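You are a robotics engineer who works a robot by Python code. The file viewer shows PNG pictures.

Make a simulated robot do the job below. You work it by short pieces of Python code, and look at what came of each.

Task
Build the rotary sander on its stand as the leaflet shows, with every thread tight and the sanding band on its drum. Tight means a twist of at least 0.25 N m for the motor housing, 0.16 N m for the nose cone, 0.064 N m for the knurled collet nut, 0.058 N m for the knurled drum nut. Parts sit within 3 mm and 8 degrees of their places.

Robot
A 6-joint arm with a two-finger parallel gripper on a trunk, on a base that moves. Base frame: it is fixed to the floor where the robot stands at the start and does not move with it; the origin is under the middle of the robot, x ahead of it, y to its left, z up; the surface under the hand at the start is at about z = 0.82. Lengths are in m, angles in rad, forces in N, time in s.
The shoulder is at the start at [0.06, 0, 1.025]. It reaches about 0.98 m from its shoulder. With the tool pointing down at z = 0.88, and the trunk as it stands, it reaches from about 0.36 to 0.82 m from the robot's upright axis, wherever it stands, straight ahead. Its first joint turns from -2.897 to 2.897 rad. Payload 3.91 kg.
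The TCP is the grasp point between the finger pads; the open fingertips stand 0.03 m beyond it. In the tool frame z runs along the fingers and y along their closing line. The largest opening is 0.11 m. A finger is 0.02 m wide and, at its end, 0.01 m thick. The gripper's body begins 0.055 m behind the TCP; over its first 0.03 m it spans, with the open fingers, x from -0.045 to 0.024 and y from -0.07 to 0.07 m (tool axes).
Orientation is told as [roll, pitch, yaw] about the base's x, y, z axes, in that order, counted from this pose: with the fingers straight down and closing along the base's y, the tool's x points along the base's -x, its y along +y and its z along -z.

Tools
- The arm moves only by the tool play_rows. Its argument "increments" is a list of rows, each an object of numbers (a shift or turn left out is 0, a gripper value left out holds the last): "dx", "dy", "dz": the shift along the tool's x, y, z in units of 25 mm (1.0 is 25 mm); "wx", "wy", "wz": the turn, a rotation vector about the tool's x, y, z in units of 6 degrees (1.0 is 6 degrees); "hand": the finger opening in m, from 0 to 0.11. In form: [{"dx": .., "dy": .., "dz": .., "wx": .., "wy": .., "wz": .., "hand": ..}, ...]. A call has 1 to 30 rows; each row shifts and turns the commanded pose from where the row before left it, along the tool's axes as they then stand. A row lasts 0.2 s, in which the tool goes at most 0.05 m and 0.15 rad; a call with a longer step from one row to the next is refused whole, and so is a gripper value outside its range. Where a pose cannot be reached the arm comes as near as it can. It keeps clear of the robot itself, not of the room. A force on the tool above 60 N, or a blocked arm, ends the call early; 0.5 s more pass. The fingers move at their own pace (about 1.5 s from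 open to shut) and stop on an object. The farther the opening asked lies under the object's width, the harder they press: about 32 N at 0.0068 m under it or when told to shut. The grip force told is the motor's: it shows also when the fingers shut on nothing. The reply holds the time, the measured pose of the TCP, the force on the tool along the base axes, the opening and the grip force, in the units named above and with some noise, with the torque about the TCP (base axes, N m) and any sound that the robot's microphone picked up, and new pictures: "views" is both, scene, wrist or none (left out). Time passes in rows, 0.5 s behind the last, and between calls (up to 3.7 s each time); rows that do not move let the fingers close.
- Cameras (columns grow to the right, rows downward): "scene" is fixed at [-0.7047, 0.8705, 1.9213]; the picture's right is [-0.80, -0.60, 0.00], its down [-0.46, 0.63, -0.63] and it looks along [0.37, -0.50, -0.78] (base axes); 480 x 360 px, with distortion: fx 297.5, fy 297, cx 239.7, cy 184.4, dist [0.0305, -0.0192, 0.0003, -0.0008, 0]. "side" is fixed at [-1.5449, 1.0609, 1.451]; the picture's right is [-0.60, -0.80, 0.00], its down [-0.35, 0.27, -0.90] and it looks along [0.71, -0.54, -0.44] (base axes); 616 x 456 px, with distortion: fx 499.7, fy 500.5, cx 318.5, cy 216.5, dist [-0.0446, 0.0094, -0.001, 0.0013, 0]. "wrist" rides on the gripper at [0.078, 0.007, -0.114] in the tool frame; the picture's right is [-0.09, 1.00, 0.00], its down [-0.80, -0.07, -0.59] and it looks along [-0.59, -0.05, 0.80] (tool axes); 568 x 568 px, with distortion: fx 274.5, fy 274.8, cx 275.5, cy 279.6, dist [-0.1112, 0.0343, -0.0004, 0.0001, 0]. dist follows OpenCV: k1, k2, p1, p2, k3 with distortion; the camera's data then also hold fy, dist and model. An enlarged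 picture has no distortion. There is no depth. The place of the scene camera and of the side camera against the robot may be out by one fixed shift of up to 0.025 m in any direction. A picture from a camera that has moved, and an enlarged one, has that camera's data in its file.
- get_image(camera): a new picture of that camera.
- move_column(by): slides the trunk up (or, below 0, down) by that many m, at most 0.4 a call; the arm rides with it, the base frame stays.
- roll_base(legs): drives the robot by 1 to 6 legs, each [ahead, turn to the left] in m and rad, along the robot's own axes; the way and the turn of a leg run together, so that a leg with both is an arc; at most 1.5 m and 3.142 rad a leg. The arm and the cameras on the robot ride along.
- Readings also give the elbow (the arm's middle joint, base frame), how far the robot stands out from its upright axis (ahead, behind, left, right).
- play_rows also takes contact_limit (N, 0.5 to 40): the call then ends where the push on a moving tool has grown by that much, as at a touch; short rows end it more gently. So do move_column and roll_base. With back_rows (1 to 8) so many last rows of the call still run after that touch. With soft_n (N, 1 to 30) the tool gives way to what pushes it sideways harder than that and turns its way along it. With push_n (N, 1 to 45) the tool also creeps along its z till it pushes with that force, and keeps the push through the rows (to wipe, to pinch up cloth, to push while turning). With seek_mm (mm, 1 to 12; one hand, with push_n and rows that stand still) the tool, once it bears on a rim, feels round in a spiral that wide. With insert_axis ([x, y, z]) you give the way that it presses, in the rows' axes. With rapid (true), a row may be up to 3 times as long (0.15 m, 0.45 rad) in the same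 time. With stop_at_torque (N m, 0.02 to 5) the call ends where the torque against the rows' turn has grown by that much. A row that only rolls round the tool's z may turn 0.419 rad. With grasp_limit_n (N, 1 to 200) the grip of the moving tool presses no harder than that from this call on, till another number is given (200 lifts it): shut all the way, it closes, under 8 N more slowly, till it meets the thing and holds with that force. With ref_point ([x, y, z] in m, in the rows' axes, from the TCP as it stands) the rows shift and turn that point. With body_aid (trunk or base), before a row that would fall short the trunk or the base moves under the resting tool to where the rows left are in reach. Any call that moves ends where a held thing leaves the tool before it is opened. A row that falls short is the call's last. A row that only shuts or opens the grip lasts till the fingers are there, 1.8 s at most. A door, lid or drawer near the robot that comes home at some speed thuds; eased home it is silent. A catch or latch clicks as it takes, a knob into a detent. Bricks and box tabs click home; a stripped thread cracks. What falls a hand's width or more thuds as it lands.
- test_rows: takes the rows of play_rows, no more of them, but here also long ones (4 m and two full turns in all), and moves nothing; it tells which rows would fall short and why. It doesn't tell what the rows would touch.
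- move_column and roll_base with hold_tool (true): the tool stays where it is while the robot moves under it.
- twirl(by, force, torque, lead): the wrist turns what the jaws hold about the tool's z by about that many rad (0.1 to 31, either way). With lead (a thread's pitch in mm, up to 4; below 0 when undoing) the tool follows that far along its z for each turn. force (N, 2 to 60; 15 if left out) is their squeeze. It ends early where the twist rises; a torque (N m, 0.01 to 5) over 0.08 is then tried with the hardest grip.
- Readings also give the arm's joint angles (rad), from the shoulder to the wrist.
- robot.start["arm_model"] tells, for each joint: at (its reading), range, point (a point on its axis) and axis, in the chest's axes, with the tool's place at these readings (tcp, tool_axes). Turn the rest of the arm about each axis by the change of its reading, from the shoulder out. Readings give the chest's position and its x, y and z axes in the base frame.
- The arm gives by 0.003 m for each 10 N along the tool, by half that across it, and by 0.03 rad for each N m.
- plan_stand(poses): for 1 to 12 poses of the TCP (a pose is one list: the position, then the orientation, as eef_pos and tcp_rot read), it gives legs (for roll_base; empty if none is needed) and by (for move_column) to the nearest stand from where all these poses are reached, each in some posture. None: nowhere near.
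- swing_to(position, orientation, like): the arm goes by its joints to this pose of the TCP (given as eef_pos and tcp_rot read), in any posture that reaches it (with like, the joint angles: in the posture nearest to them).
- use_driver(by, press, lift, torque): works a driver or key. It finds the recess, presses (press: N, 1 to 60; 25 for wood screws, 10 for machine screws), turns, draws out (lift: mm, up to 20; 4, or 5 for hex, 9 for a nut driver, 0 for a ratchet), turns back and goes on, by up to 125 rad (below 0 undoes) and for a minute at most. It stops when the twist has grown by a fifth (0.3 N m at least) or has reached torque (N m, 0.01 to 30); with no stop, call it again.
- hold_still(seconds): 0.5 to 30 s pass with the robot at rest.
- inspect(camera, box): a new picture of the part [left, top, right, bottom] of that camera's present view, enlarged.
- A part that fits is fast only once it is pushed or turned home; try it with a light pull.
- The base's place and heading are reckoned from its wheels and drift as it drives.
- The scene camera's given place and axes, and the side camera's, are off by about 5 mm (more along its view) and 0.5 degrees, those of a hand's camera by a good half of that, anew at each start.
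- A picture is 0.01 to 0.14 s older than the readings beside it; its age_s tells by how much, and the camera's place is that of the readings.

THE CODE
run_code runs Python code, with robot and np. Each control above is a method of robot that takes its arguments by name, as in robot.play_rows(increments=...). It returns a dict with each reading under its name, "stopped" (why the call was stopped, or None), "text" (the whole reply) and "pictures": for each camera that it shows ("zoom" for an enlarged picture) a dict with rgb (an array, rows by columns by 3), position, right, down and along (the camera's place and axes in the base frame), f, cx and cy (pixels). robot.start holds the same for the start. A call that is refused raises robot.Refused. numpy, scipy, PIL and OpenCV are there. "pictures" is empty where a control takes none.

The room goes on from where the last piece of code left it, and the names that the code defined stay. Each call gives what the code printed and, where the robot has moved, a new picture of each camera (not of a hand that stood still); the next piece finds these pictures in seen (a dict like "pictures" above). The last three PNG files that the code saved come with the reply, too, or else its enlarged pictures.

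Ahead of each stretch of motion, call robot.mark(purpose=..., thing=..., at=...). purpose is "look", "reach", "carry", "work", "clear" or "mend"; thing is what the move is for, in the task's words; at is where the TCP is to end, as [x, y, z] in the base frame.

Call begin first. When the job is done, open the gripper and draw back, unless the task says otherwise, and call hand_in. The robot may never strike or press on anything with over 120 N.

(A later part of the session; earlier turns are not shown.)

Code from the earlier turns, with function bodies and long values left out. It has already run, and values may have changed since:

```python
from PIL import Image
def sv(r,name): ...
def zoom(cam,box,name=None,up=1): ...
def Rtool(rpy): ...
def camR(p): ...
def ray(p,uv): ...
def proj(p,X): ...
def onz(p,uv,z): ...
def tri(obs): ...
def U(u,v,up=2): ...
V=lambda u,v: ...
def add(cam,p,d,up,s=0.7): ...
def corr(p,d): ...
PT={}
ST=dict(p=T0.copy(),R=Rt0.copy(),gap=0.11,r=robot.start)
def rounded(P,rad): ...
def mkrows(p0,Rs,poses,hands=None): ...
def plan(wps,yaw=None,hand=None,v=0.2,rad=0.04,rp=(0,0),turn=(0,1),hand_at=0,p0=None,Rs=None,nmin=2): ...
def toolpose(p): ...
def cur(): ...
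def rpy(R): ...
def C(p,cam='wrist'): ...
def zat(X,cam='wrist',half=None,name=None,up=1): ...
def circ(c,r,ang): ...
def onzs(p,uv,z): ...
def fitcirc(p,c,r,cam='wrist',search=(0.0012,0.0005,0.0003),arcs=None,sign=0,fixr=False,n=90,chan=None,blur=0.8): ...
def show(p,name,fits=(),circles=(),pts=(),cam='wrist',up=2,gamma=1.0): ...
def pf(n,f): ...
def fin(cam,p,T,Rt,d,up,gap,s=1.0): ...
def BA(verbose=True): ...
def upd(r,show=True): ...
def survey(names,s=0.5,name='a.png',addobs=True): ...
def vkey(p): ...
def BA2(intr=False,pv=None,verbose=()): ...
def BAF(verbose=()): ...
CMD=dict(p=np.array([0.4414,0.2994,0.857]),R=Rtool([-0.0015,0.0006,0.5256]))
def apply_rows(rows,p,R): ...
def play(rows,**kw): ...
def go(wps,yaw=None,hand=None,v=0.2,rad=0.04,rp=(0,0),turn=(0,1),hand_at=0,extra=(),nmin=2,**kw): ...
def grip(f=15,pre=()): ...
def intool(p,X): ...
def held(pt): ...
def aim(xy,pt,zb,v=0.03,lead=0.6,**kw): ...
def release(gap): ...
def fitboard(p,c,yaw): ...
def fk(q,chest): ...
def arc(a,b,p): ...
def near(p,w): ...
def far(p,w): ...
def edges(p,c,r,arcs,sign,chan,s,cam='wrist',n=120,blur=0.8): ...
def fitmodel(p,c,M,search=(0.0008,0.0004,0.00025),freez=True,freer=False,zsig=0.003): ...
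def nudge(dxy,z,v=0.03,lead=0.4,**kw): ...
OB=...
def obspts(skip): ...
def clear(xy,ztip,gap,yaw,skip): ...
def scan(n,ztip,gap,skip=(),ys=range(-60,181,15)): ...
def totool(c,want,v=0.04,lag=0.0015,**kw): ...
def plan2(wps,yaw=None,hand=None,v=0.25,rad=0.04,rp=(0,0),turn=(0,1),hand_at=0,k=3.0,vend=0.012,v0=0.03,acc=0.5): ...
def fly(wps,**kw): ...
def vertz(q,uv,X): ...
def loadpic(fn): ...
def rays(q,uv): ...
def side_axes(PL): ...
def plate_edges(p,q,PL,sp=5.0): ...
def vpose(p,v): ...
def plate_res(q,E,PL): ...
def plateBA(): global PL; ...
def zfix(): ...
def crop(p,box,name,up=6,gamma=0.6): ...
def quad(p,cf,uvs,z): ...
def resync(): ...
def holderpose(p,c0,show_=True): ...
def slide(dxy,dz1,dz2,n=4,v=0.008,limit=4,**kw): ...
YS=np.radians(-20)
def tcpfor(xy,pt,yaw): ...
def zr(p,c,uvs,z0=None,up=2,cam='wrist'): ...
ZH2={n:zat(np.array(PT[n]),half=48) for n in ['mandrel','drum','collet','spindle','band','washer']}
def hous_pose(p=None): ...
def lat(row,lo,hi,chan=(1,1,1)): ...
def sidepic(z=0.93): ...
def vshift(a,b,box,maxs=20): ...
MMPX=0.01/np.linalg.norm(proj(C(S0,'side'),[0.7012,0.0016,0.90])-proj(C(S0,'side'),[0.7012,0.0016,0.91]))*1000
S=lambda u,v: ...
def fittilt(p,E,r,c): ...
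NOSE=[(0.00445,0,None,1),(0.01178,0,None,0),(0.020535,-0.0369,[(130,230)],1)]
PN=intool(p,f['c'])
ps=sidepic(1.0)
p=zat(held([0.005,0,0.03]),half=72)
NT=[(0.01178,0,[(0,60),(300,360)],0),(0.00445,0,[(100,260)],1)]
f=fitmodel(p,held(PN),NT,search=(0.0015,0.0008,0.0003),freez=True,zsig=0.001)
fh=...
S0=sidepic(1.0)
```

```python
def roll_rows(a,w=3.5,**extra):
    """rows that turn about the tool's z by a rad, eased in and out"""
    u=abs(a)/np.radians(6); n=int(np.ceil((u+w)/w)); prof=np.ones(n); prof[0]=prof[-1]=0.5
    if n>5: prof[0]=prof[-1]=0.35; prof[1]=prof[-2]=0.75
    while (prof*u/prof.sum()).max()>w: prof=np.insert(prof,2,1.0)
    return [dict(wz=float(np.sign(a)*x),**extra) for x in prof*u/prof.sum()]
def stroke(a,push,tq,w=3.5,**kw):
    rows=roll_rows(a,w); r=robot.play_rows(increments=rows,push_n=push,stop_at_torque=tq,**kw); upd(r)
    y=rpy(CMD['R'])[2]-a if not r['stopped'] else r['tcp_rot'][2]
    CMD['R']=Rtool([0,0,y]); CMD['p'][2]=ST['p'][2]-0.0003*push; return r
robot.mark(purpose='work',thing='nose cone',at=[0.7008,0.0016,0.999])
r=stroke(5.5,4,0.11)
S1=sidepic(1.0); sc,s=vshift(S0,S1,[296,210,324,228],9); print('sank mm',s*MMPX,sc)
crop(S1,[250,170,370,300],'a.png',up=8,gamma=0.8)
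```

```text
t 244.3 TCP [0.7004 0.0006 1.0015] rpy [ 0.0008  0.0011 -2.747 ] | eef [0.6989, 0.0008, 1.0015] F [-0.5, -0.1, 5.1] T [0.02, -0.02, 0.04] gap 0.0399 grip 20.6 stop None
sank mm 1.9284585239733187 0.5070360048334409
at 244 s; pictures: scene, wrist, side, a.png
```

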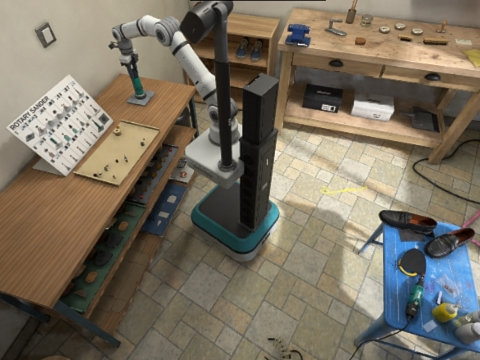

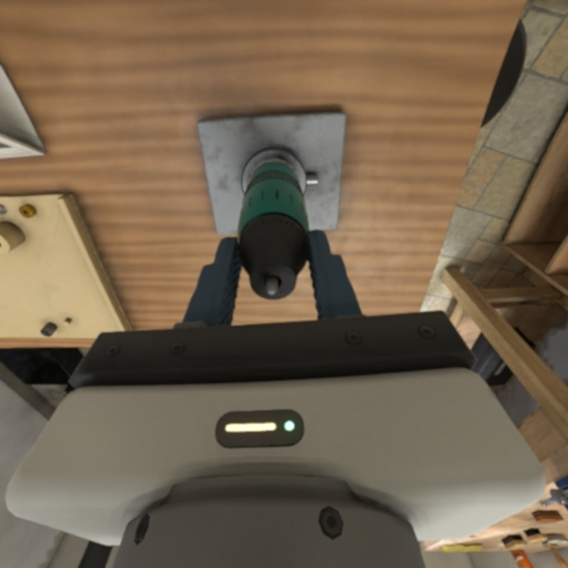

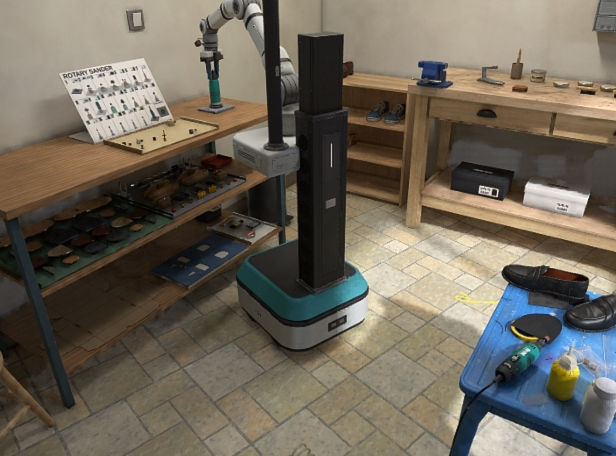

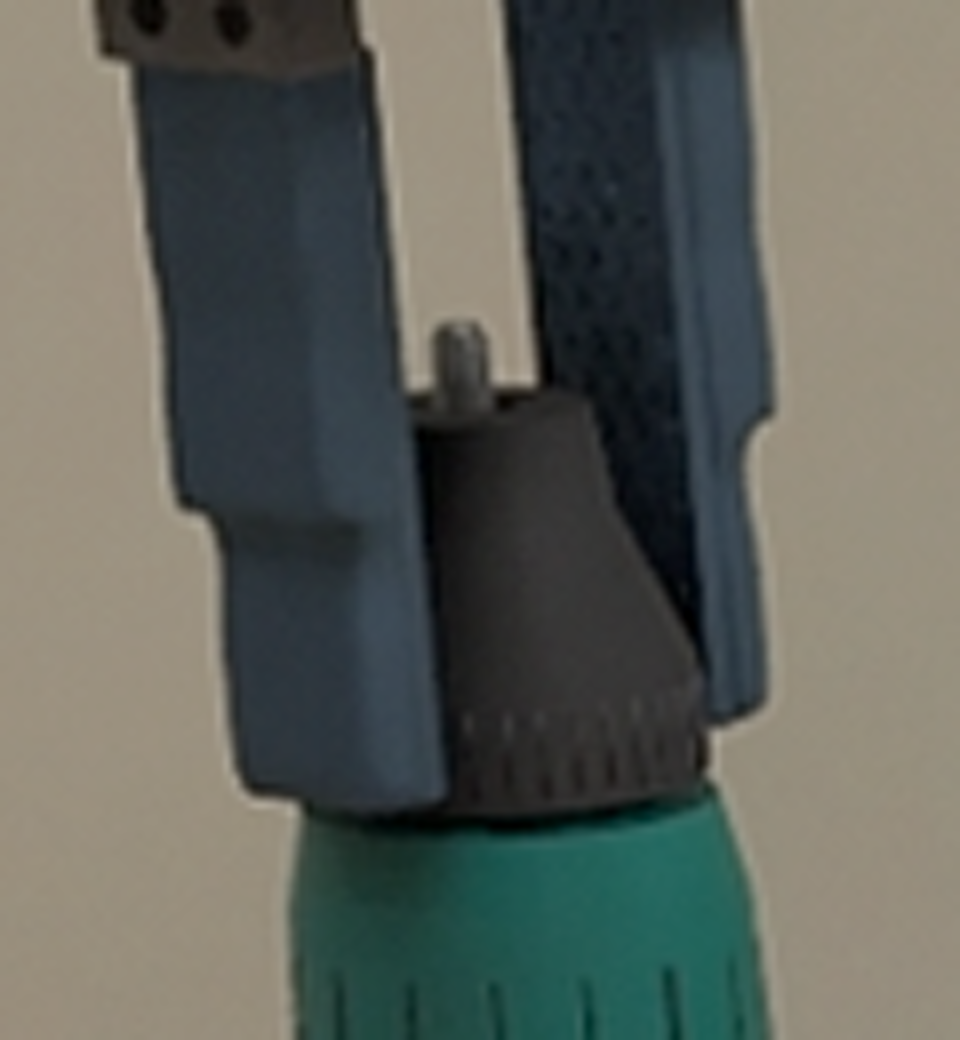

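```python
def regrip(a,gap,force,lift=0.001):
    rows=[dict(dz=-lift/0.025),dict(hand=gap)]+roll_rows(-a,3.95)+[dict(),dict(hand=0.0)]
    return play(rows,grasp_limit_n=force)
r=regrip(5.5,0.050,22,lift=0.0012)
p=zat(held([0.005,0,0.03]),half=72)
f=fitmodel(p,held(PN),NT,search=(0.0015,0.0008,0.0003),freez=True,zsig=0.02)
if abs(r['finger_gap']-0.040)<0.0012:
    r=stroke(5.3,3.5,0.11)
S2=sidepic(1.0); crop(S2,[250,170,370,300],'a.png',up=8,gamma=0.8)
```

```text
t 249.4 TCP [0.7004 0.0006 1.0008] rpy [-0.0001 -0.0041  2.753 ] | eef [0.6984, 0.0009, 1.0014] F [-0.4, 0.9, 0.8] T [-0.01, 0.01, 0.03] gap 0.0402 grip 22.0 stop None
  >> mean force: [0.1, 0.24, 0.09]
   err mm [-0.1047 -0.1965 -0.6881] cmd rpy [0.     0.     2.7576]
fit [0.7015 0.0002 1.0058] tool [ 0.0012 -0.0001 -0.005 ] mad 0.013 frac [np.float64(1.0), np.float64(1.0)] 
t 253.2 TCP [0.6989 0.0011 0.9987] rpy [ 0.001  -0.0006 -2.5485] | eef [0.699, -0.0002, 0.9988] F [0.6, -1.6, 5.6] T [-0.03, 0.03, 0.04] gap 0.0399 grip 21.3 stop None
at 253 s; pictures: scene, wrist, side, a.png
```

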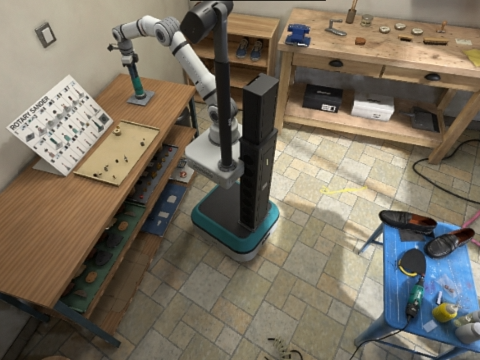

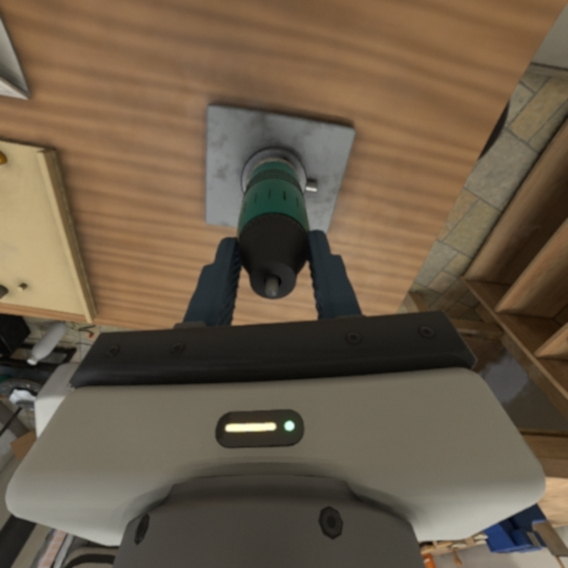

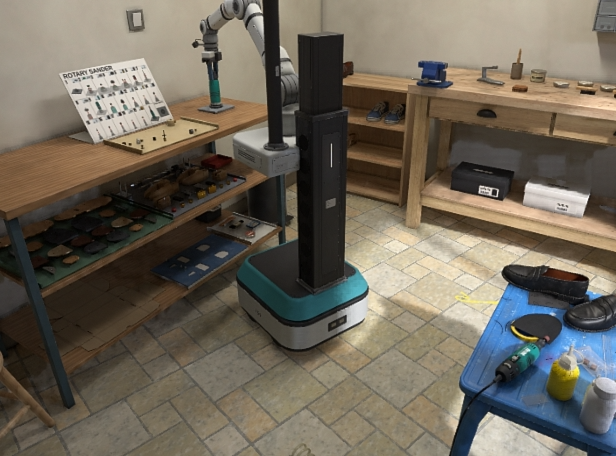

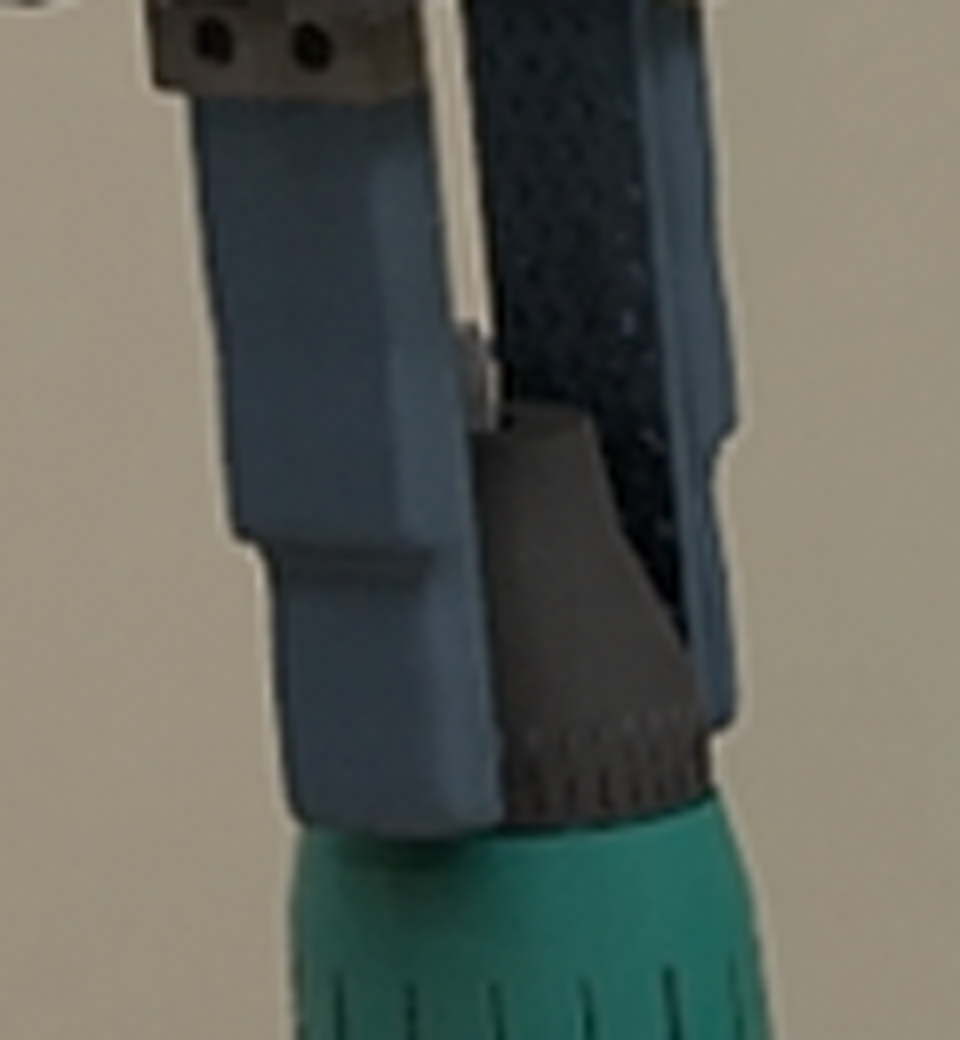

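```python
for n in ['spindle','collet','cnut','mandrel','drum','band','washer','dnut']:
    print(PT[n],OB[n] if not isinstance(OB[n],np.ndarray) or OB[n].size<10 else '')
scan('spindle',0.833,0.022,ys=range(-90,91,10))
scan('collet',0.834,0.018,ys=range(-90,91,15))
scan('cnut',0.834,0.026,ys=range(-90,91,15))
pz=zat(np.array([0.37,0.51,0.838]),'side',half=52); crop(pz,[170,160,450,300],'a.png',up=4.5,gamma=0.7)
show(ZH2['spindle'],'b.png',gamma=0.7,up=1.5); show(ZH2['collet'],'c.png',gamma=0.7,up=1.5)
```

```text
[0.3889 0.4996 0.8479] [(0.007, 0.848)]
[0.3212 0.507  0.8413] [(0.0035, 0.841), (0.007, 0.83)]
[0.3821 0.2772 0.8439] [(0.0087, 0.844)]
[0.3552 0.4011 0.8738] [(0.002, 0.874), (0.007, 0.852)]
[0.3925 0.4323 0.8397] [(0.0062, 0.84)]
[0.3994 0.5526 0.8397] [(0.0075, 0.8395)]
[0.5799 0.3033 0.8277] [(0.006, 0.8285)]
[0.5881 0.2671 0.8373] [(0.007, 0.838)]
spindle -90:6pegA -80:9pegA -70:11pegA -60:10pegB -50:6pegB -40:3pegB -30:2pegB -20:4pegB -10:4pegB 0:4pegB 10:2pegA 20:1pegA 30:2pegA 40:3pegA 50:3pegA 60:2pegA 70:1pegA 80:2pegA 90:6pegA
collet -90:17wallL -75:22wallL -60:20wallL -45:16wallL -30:13wallL -15:11wallL 0:12wallL 15:13wallL 30:12wallL 45:11wallL 60:12wallL 75:14wallL 90:17wallL
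cnut -90:17pegS -75:23pegS -60:26pegS -45:27pegS -30:24pegS -15:19pegS 0:13pegS 15:11pegS 30:12pegS 45:13pegS 60:11pegS 75:12pegS 90:17pegS
at 253 s; pictures: a.png, b.png, c.png
```

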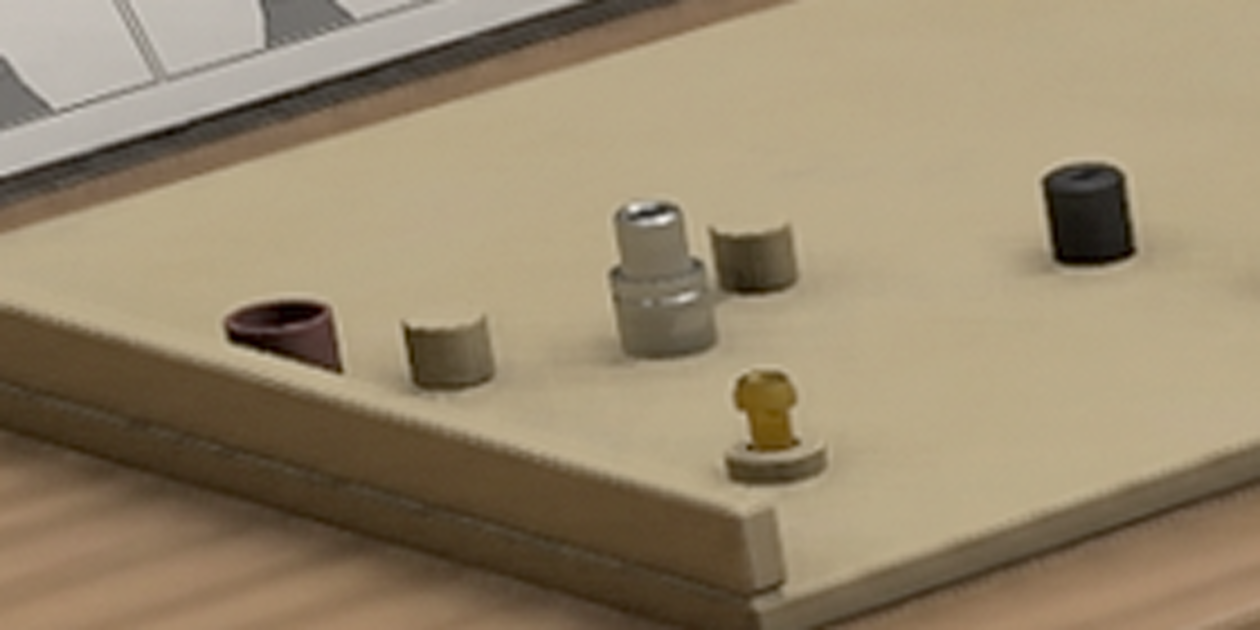

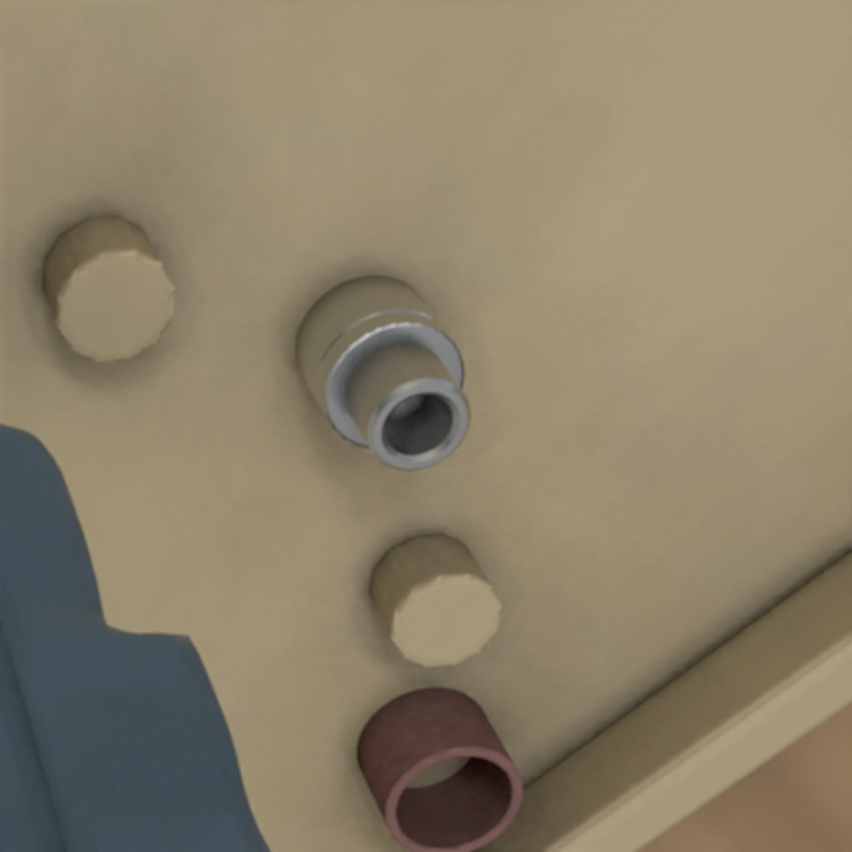

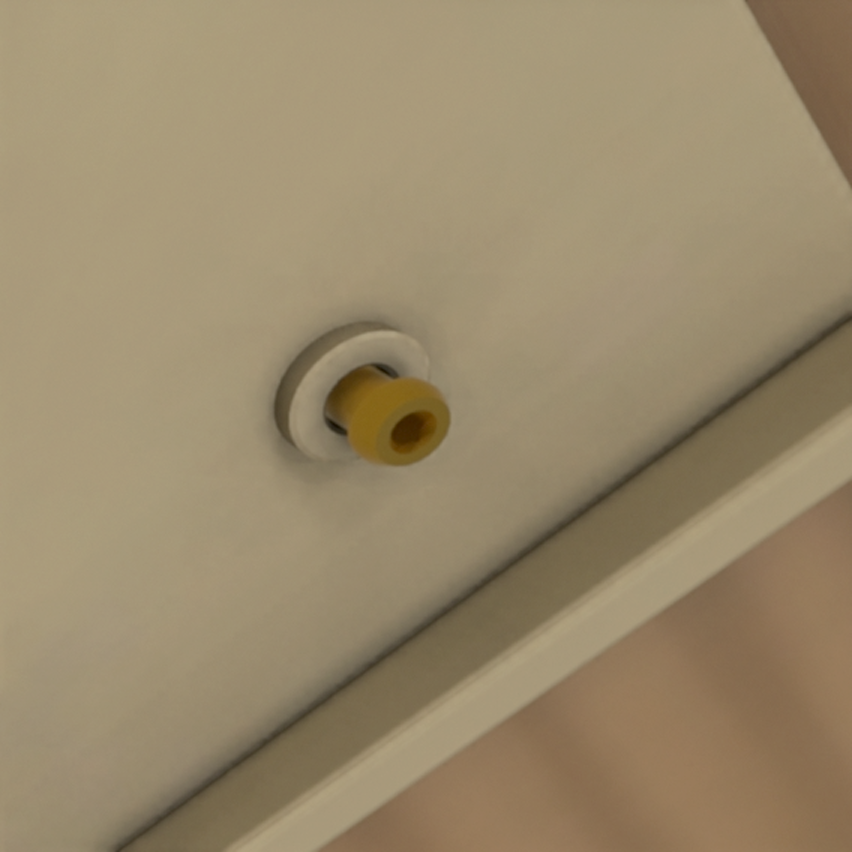

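```python
rows=[dict(dz=-0.0015/0.025),dict(hand=0.050)]+roll_rows(-2.3,3.95)
rows[2]['dz']=-0.0008/0.025
r=play(rows)
p=zat(held([0.005,0,0.03]),half=72)
f=fitmodel(p,held(PN),NT,search=(0.002,0.0008,0.0003),freez=True,zsig=0.02); zt=intool(p,f['c'])[2]
if -0.0055<zt<-0.002:
    r=robot.twirl(by=4,force=22,torque=0.23,lead=2.0); upd(r); print(r['text'])
S3=sidepic(1.0); crop(S3,[250,170,370,300],'a.png',up=8,gamma=0.8)
```

```text
t 255.8 TCP [0.6987 0.0024 0.997 ] rpy [ 0.0025 -0.0026 -0.242 ] | eef [0.6989, 0.0013, 0.9989] F [-0.2, -0.3, -0.3] T [0.03, 0.03, 0.02] gap 0.0501 grip 0.1 stop None
   err mm [-1.7651  1.6292 -3.0051] cmd rpy [ 0.      0.     -0.2424]
fit [0.7007 0.0019 1.0013] tool [-0.0021 -0.0001 -0.0043] mad 0.112 frac [np.float64(0.32), np.float64(0.59)] 
t 269.8 TCP [0.7    0.0011 0.9973] rpy [-0.0033 -0.0035 -2.1353] | eef [0.6992, 0.0006, 0.998] F [0.0, 0.1, 0.0] T [0.01, 0.0, -0.01] gap 0.0609 grip 0.1 stop the twist at the wrist rose to the torque asked for
  >> mean force: [-0.08, -0.13, 0.12]
  >> fingers rolled: 1.466
  >> strokes: 3
  >> stopped: the twist at the wrist rose to the torque asked for
time: 269.8
eef_pos: [0.6992, 0.0006, 0.998]
tcp_rot: [-0.001, -0.002, -2.134]
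wrist_force: [0.0, 0.1, 0.0]
mean force: [-0.08, -0.13, 0.12]
ft_torque: [0.01, 0.0, -0.01]
finger_gap: 0.0609
grip_force: 0.1
joint angles: [0.0, 0.691, 0.0, 1.272, -0.002, 1.182, 2.135]
elbow: [0.3433, -0.0013, 1.3089]
trunk travel left (down, up): [-0.45, 0.16]
robot x, y, heading: [0.0005, -0.0013, 0.003]
stands out: [0.772, 0.26, 0.263, 0.263]
chest position: [0.0002, -0.0005, 1.0244]
chest axes: [[1.0, 0.0, -0.0002], [0.0, 1.0, 0.0], [0.0002, 0.0, 1.0]]
fingers rolled: 1.466
strokes: 3
stopped: the twist at the wrist rose to the torque asked for
at 270 s; pictures: scene, wrist, side, a.png
```

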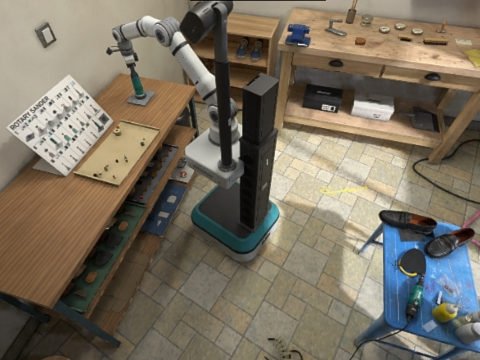

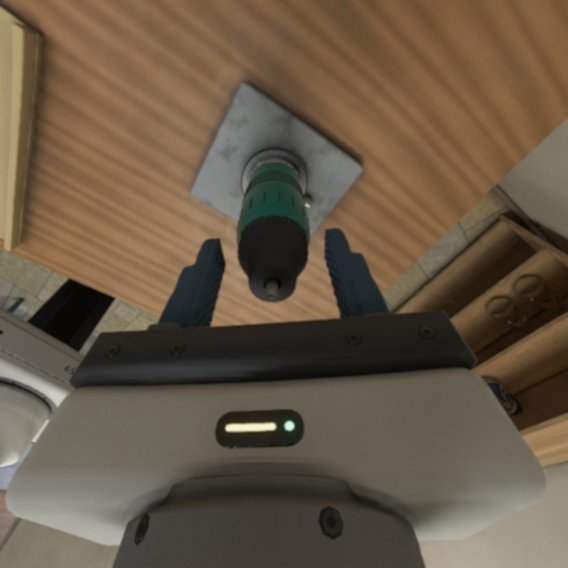

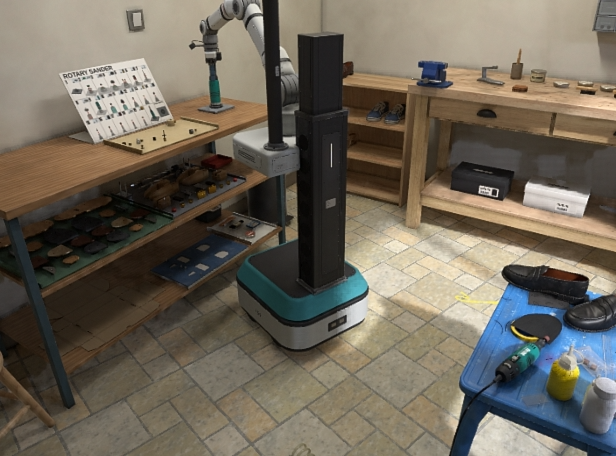

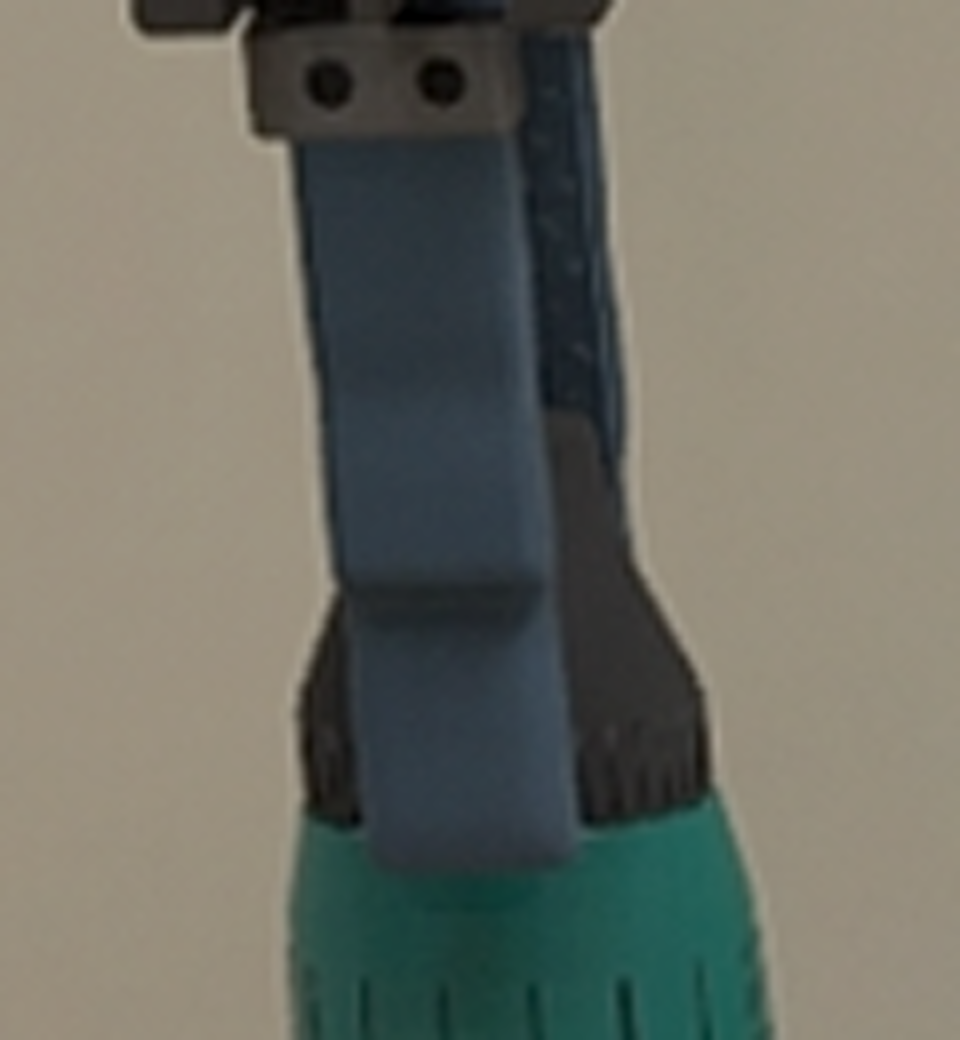

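```python
p=zat(held([0.005,0,0.02]),half=72)
c0=held([0,0,-0.006])
f=fitmodel(p,c0,[(0.01178,0,[(0,70),(290,360)],1),(0.00445,0,[(100,260)],1),(0.020535,-0.0369,[(130,230)],1,(0,1,0))],search=(0.0015,0.0008,0.0003),freez=True,zsig=0.02)
show(p,'b.png',fits=[f],up=2,gamma=0.7)
print('fingertips above cone foot mm',1000*(intool(p,f['c'])[2]+0.0369-0.030))
```

```text
fit [0.7007 0.0026 1.0056] tool [ 0.0015 -0.0002 -0.0083] mad 0.066 frac [np.float64(1.0), np.float64(1.0), np.float64(1.0)] 
fingertips above cone foot mm -1.3826519392639707
at 270 s; pictures: b.png
```

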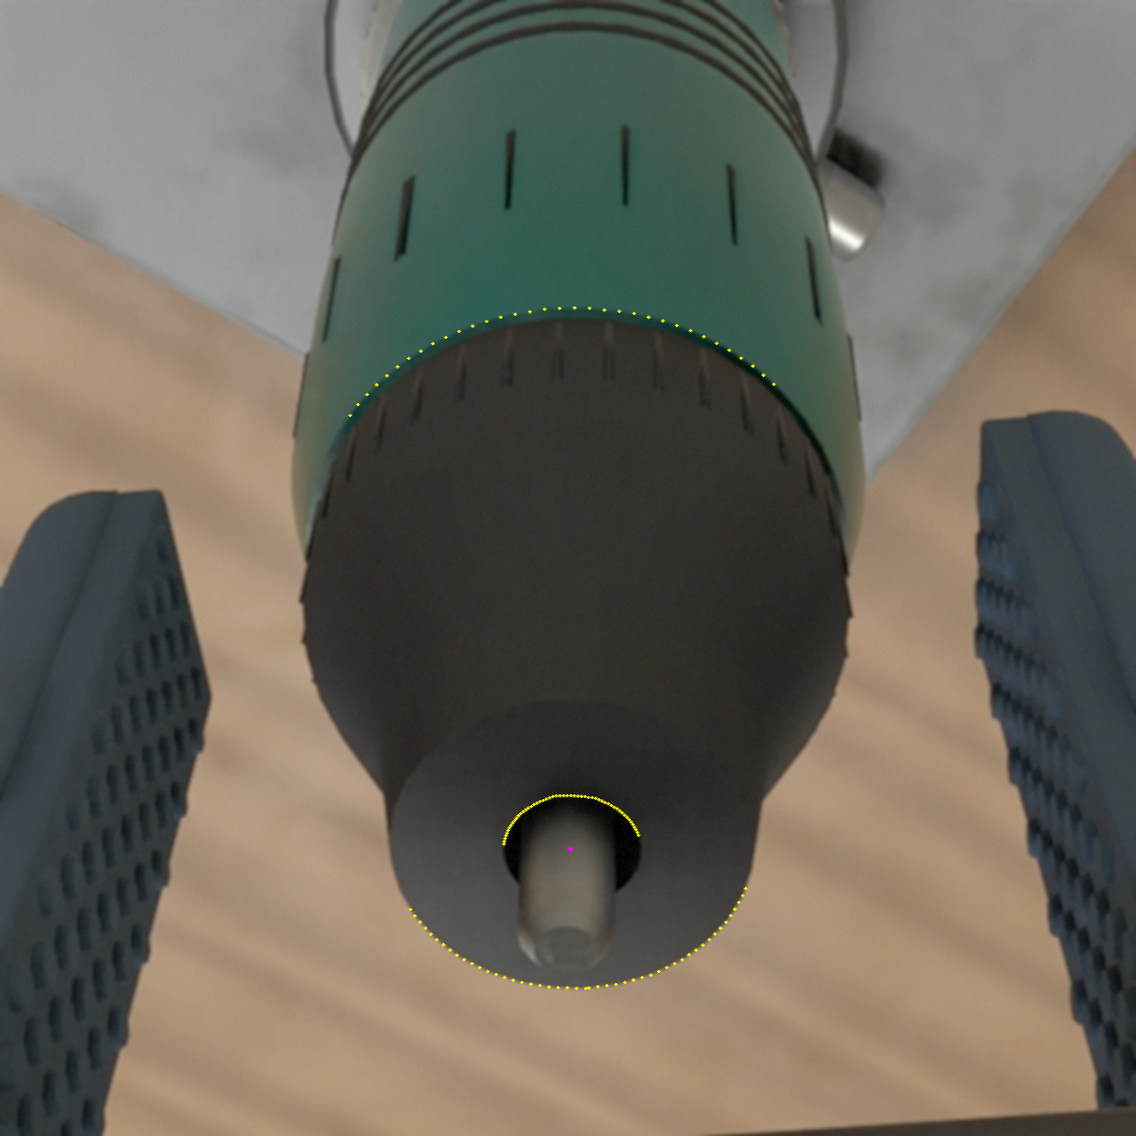

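```python
for M in ([(0.01178,0,[(0,70),(290,360)],1),(0.00445,0,[(100,260)],1)],
          [(0.01178,0,[(0,70),(290,360)],1),(0.00445,0,[(100,260)],1),(0.020535,-0.0369,[(150,210)],1,(-1,0.5,0.5))],
          [(0.01178,0,[(0,70),(290,360)],1),(0.00445,0,[(100,260)],1),(0.02095,-0.0372,[(130,230)],1,(1,0,0))]):
    f=fitmodel(p,held([0.0008,-0.0002,-0.0068]),M,search=(0.0005,0.0003,0.0002),freez=True,zsig=0.05)
    print('fingertips above cone foot mm',1000*(intool(p,f['c'])[2]+0.0369-0.030))
crop(p,[200,130,380,230],'b.png',up=6)
```

```text
fit [0.6999 0.0014 1.004 ] tool [ 0.0001 -0.0003 -0.0067] mad 0.014 frac [np.float64(1.0), np.float64(1.0)] 
fingertips above cone foot mm 0.21159107195132393
fit [0.6999 0.0014 1.0039] tool [ 0.0001 -0.0003 -0.0066] mad 0.015 frac [np.float64(1.0), np.float64(1.0), np.float64(1.0)] 
fingertips above cone foot mm 0.2701403455651341
fit [0.7001 0.0017 1.0043] tool [ 0.0004 -0.0003 -0.007 ] mad 0.025 frac [np.float64(1.0), np.float64(1.0), np.float64(1.0)] 
fingertips above cone foot mm -0.13386637174610597
at 270 s; pictures: b.png
```

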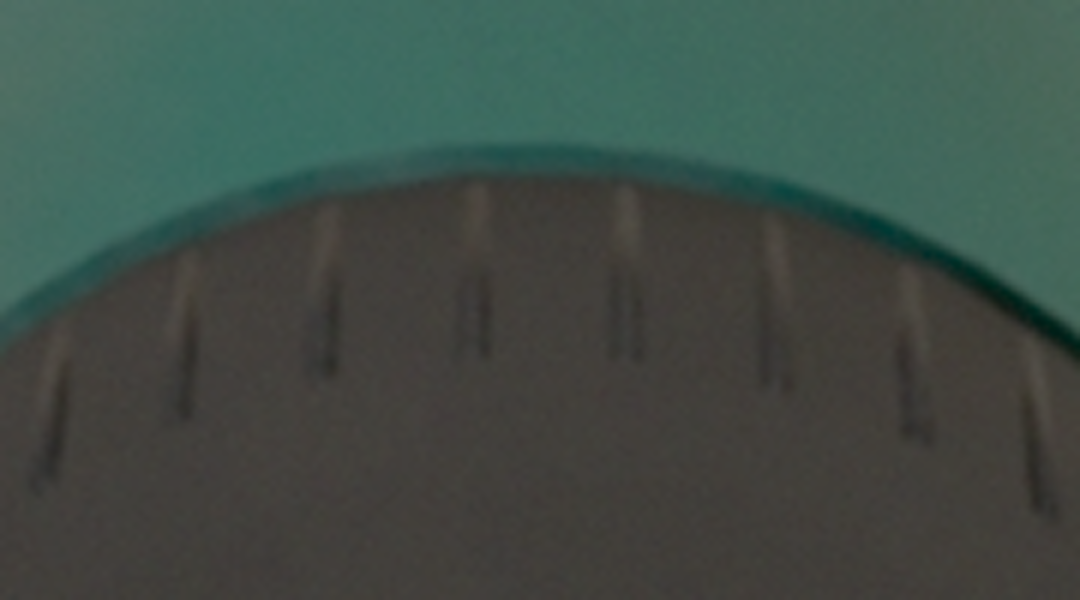

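```python
CMD['R']=Rtool([-0.001,-0.002,-2.134]); resync()
robot.mark(purpose='work',thing='nose cone',at=[0.7008,0.0016,1.0005])
r=play([dict(dz=-0.0015/0.025,hand=0.05),dict(dz=-0.0015/0.025),dict(),dict(hand=0.0)],grasp_limit_n=28)
pa=zat(held([0.005,0,0.02]),half=72)
f=fitmodel(pa,held([0.0,-0.0002,-0.004]),[(0.01178,0,[(0,70),(290,360)],1),(0.00445,0,[(100,260)],1)],search=(0.002,0.0006,0.0002),freez=True,zsig=0.05)
print('fingertips above cone foot mm',1000*(intool(pa,f['c'])[2]+0.0369-0.030)); q0=r['joint angles'] if 'joint angles' in r else r['text']
y0=rpy(ST['R'])[2]
r=play([dict(wz=0.25)]*22,stop_at_torque=0.21); print(r['text']); print('turned',y0-rpy(ST['R'])[2])
pb=zat(held([0.005,0,0.02]),half=72)
Image.fromarray(np.vstack([pa['rgb'][60:260],pb['rgb'][60:260]])).resize((1136,800)).save('b.png')
```

```text
t 271.2 TCP [0.7009 0.0013 1.0001] rpy [-0.0023 -0.0048 -2.1375] | eef [0.7, -0.0005, 1.0006] F [-1.1, 0.3, -0.1] T [-0.01, 0.02, 0.02] gap 0.0398 grip 25.9 stop None
  >> mean force: [0.07, 0.16, 0.38]
   err mm [0.4009 0.4607 0.4451] cmd rpy [-0.001 -0.002 -2.134]
fit [0.7011 0.0017 1.0031] tool [ 0.0005 -0.0001 -0.003 ] mad 0.020 frac [np.float64(1.0), np.float64(1.0)] 
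fingertips above cone foot mm 3.9265561117537637
t 272.1 TCP [0.701  0.0006 1.0012] rpy [ 0.     -0.0038 -2.1509] | eef [0.6999, -0.0005, 1.0006] F [-0.3, 0.7, 0.1] T [-0.01, 0.03, -0.16] gap 0.0396 grip 25.2 stop stopped in row 3: the torque grew by the amount asked; the commanded pose is now the measured one
  >> stopped in row 3: the torque grew by the amount asked; the commanded pose is now the measured one
   err mm [ 0.4476 -0.2365  1.5515] cmd rpy [-0.0008 -0.0021 -2.2125]
time: 272.1
eef_pos: [0.6999, -0.0005, 1.0006]
tcp_rot: [0.002, -0.001, -2.15]
wrist_force: [-0.3, 0.7, 0.1]
ft_torque: [-0.01, 0.03, -0.16]
finger_gap: 0.0396
grip_force: 25.2
joint angles: [0.0, 0.688, 0.0, 1.269, -0.002, 1.187, 2.152]
elbow: [0.3449, 0.003, 1.3096]
joints allow a turn about the tool's z of: [0.873, -5.061]
trunk travel left (down, up): [-0.45, 0.16]
robot x, y, heading: [0.0005, -0.0013, 0.003]
stands out: [0.773, 0.26, 0.263, 0.263]
chest position: [0.0001, -0.0005, 1.0244]
chest axes: [[1.0, 0.0, -0.0001], [0.0, 1.0, 0.0], [0.0001, 0.0, 1.0]]
stopped in row 3: the torque grew by the amount asked; the commanded pose is now the measured one
turned 0.013486913622857699
at 272 s; pictures: scene, wrist, side, b.png
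```

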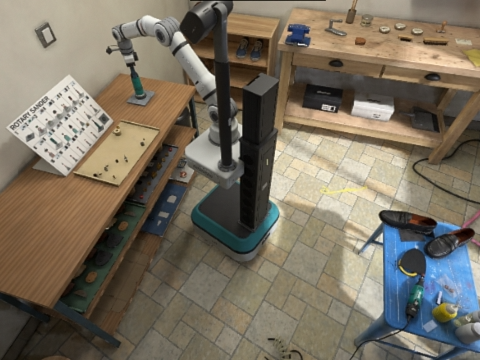

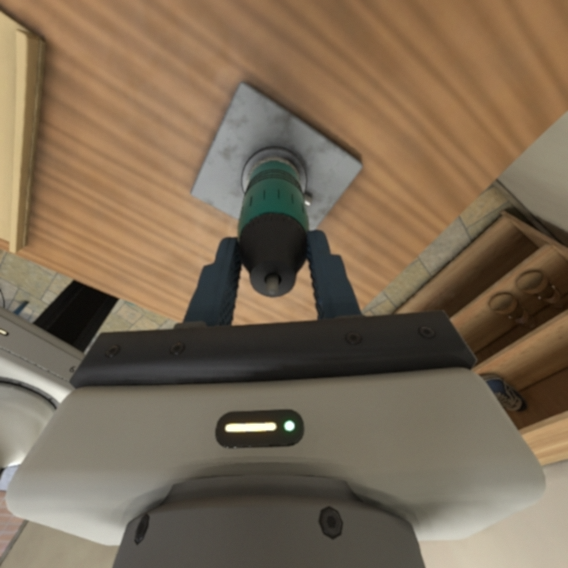

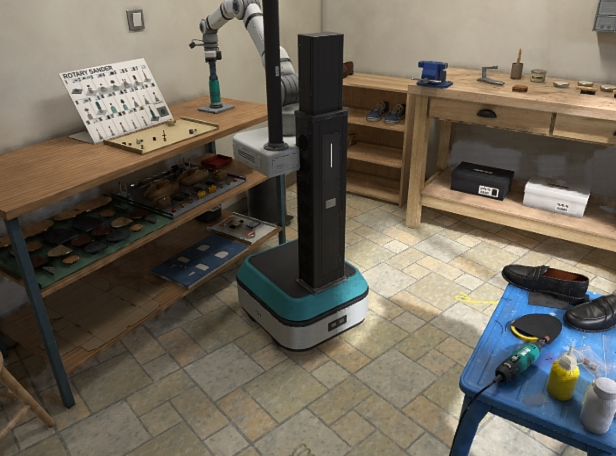

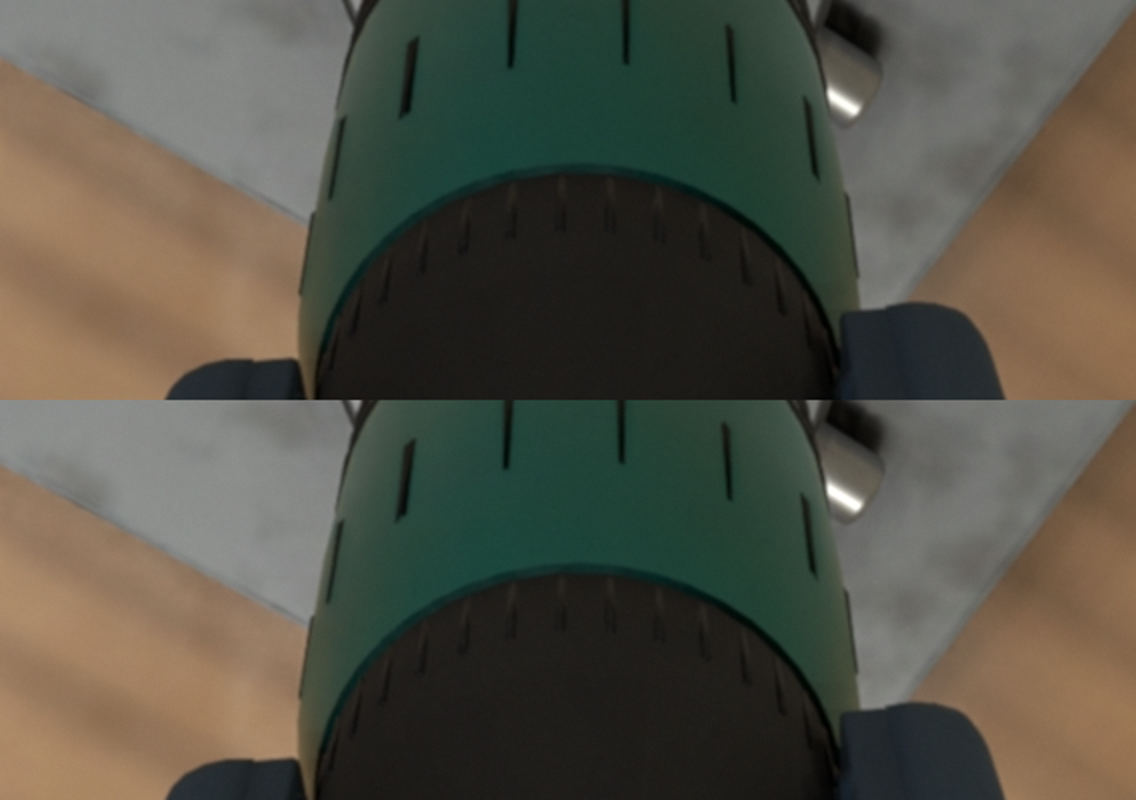

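```python
CMD['R']=Rtool([0.0005,-0.002,-2.150]); CMD['p']=np.array([0.7008,0.0009,1.0003])
robot.mark(purpose='clear',thing='nose cone',at=[0.701,0.002,1.06])
release(0.052); resync()
SP0=np.array(PT['spindle'][:2])
robot.mark(purpose='reach',thing='spindle',at=[SP0[0],SP0[1],0.870])
r=fly([[CMD['p'][0],CMD['p'][1],1.08],[SP0[0]+0.03,SP0[1]-0.05,0.97],[SP0[0],SP0[1],0.93],[SP0[0]-0.0005,SP0[1]-0.0005,0.893]],yaw=YS,hand=0.020,hand_at=0.2,turn=(0.1,0.85),rad=0.03)
p=zat(np.array([*SP0,0.842]),half=48); show(p,'b.png',gamma=0.7)
```

```text
t 272.8 TCP [0.7011 0.0017 1.0013] rpy [-0.0004 -0.0041 -2.1472] | eef [0.7004, -0.0004, 1.001] F [1.1, 0.1, -0.7] T [-0.01, 0.0, 0.0] gap 0.0516 grip 0.0 stop None
  >> mean force: [0.02, 0.14, 0.2]
   err mm [0.3338 0.7848 1.0216] cmd rpy [ 0.0005 -0.002  -2.15  ]
22 rows
t 277.5 TCP [0.3847 0.4976 0.8947] rpy [-0.005   0.0044 -0.3434] | eef [0.3838, 0.4957, 0.8955] F [-0.7, -0.1, 0.2] T [-0.01, 0.01, -0.01] gap 0.0195 grip 0.1 stop None
   err mm [-3.736  -1.5454  1.6915] cmd rpy [ 0.      0.     -0.3491]
at 278 s; pictures: scene, wrist, side, b.png
```

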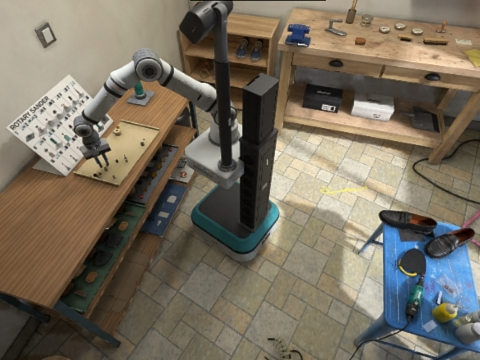

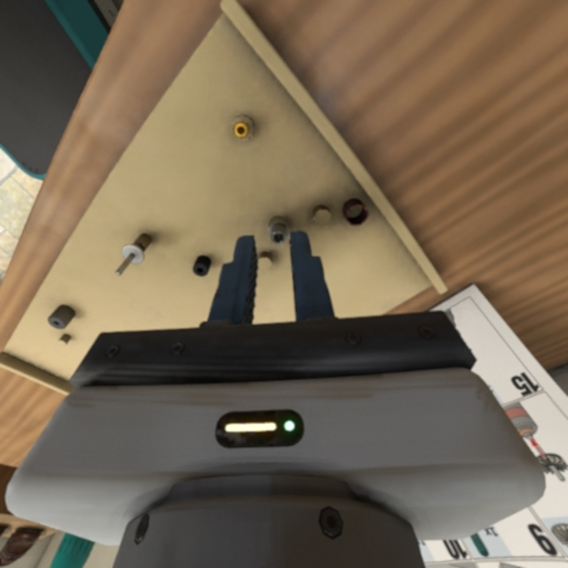

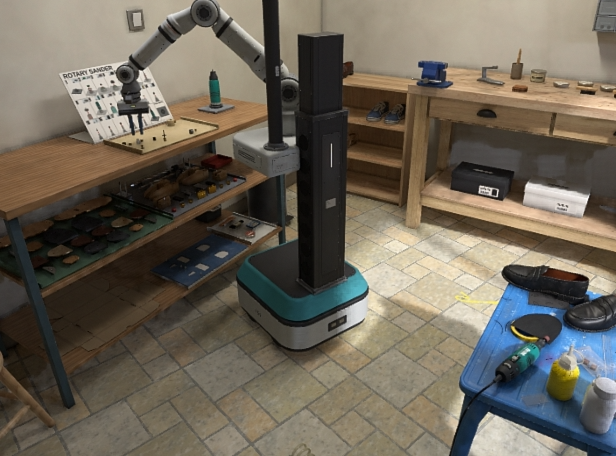

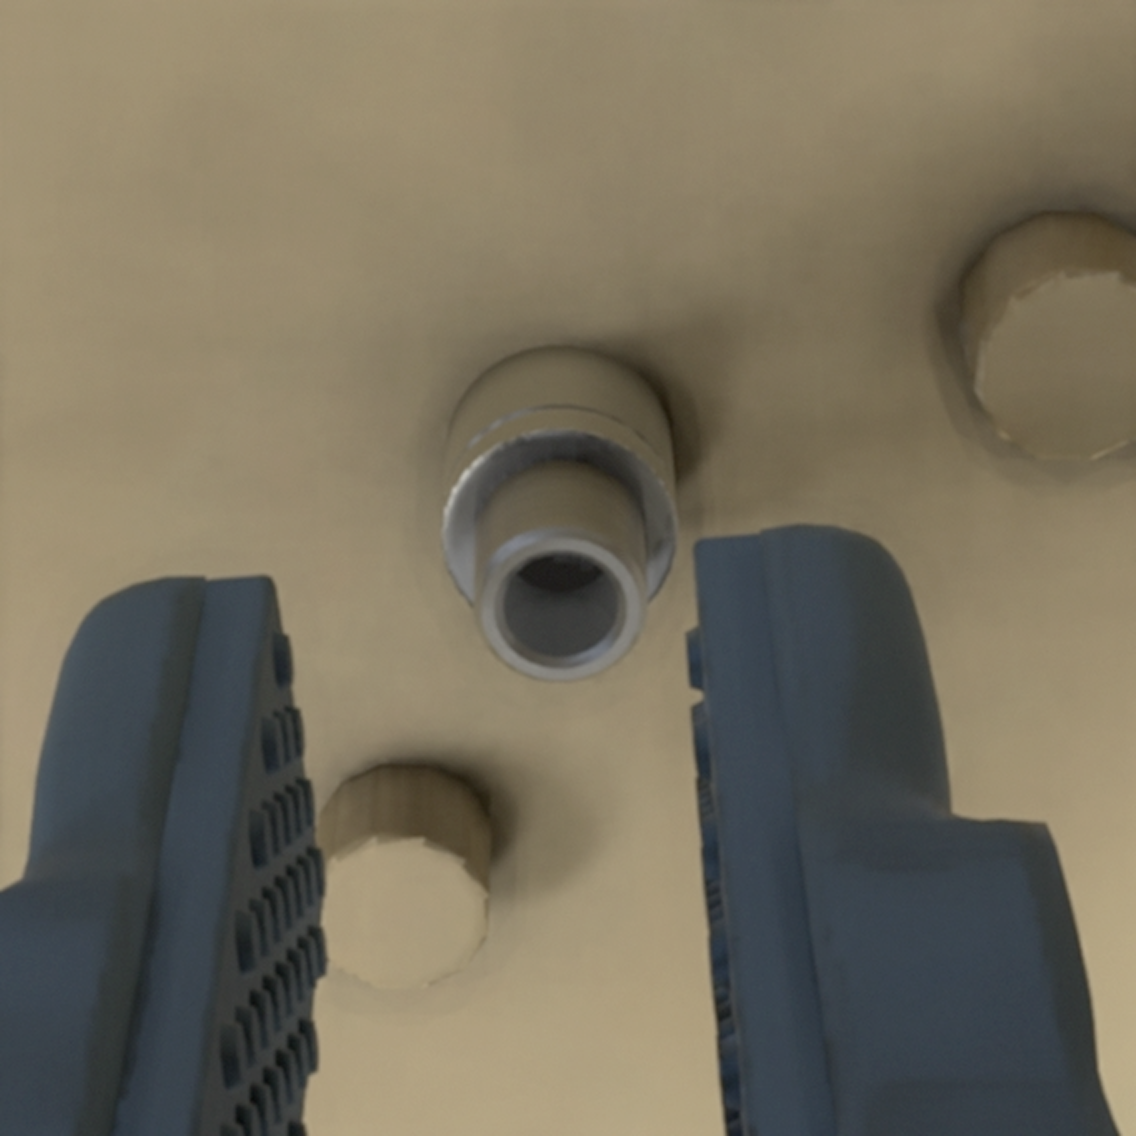

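```python
print(r['tcp_rot'])
CMD['R']=Rtool([-0.002,0.003,-0.3432]); CMD['p']=CMD['p']+[-0.003,-0.0018,0]
zt=0.8477+zfix(); q=C(p); c0=onz(q,U(561,610),zt)
f=fitcirc(p,c0,0.0036,sign=1,search=(0.0004,0.0002)); pf('bore',f)
f2=fitcirc(p,c0,0.0047,sign=-1,arcs=[arc(-80,80,p)],search=(0.0004,0.0002)); pf('top',f2)
f3=fitcirc(p,[*c0[:2],0.827+zfix()],0.0072,sign=1,arcs=[arc(120,240,p)],search=(0.0008,0.0003)); pf('foot',f3)
print('shoulder',zr(p,c0,[(560,427),(443,530),(678,525),(470,600),(657,590),(480,458),(640,455)],z0=0.839))
print('foot',zr(p,c0,[(560,346),(490,366),(630,372),(455,412),(668,422)],z0=0.827))
print(intool(p,f['c']))
show(p,'b.png',fits=[f,f2,f3],gamma=0.7,up=2)
ZS={n:zat(np.array(PT[n]),half=48) for n in ['collet','mandrel','drum','band']}
show(ZS['mandrel'],'a.png',gamma=0.7)
```

```text
[-0.001, 0.005, -0.344]
bore [0.3879 0.4994 0.8475] d 7.51 mad 0.012 frac 0.98
top [0.3878 0.4994 0.8475] d 9.07 mad 0.010 frac 1.00
foot [0.3886 0.4995 0.8268] d 15.54 mad 0.043 frac 0.93
shoulder (array([0.8381, 0.0069]), array([-0.  ,  0.05,  0.08, -0.  , -0.07, -0.07,  0.01]))
foot (array([0.8267, 0.007 ]), array([ 0.01,  0.14, -0.16,  0.01,  0.  ]))
[-0.0027  0.003   0.0472]
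at 278 s; pictures: b.png, a.png
```

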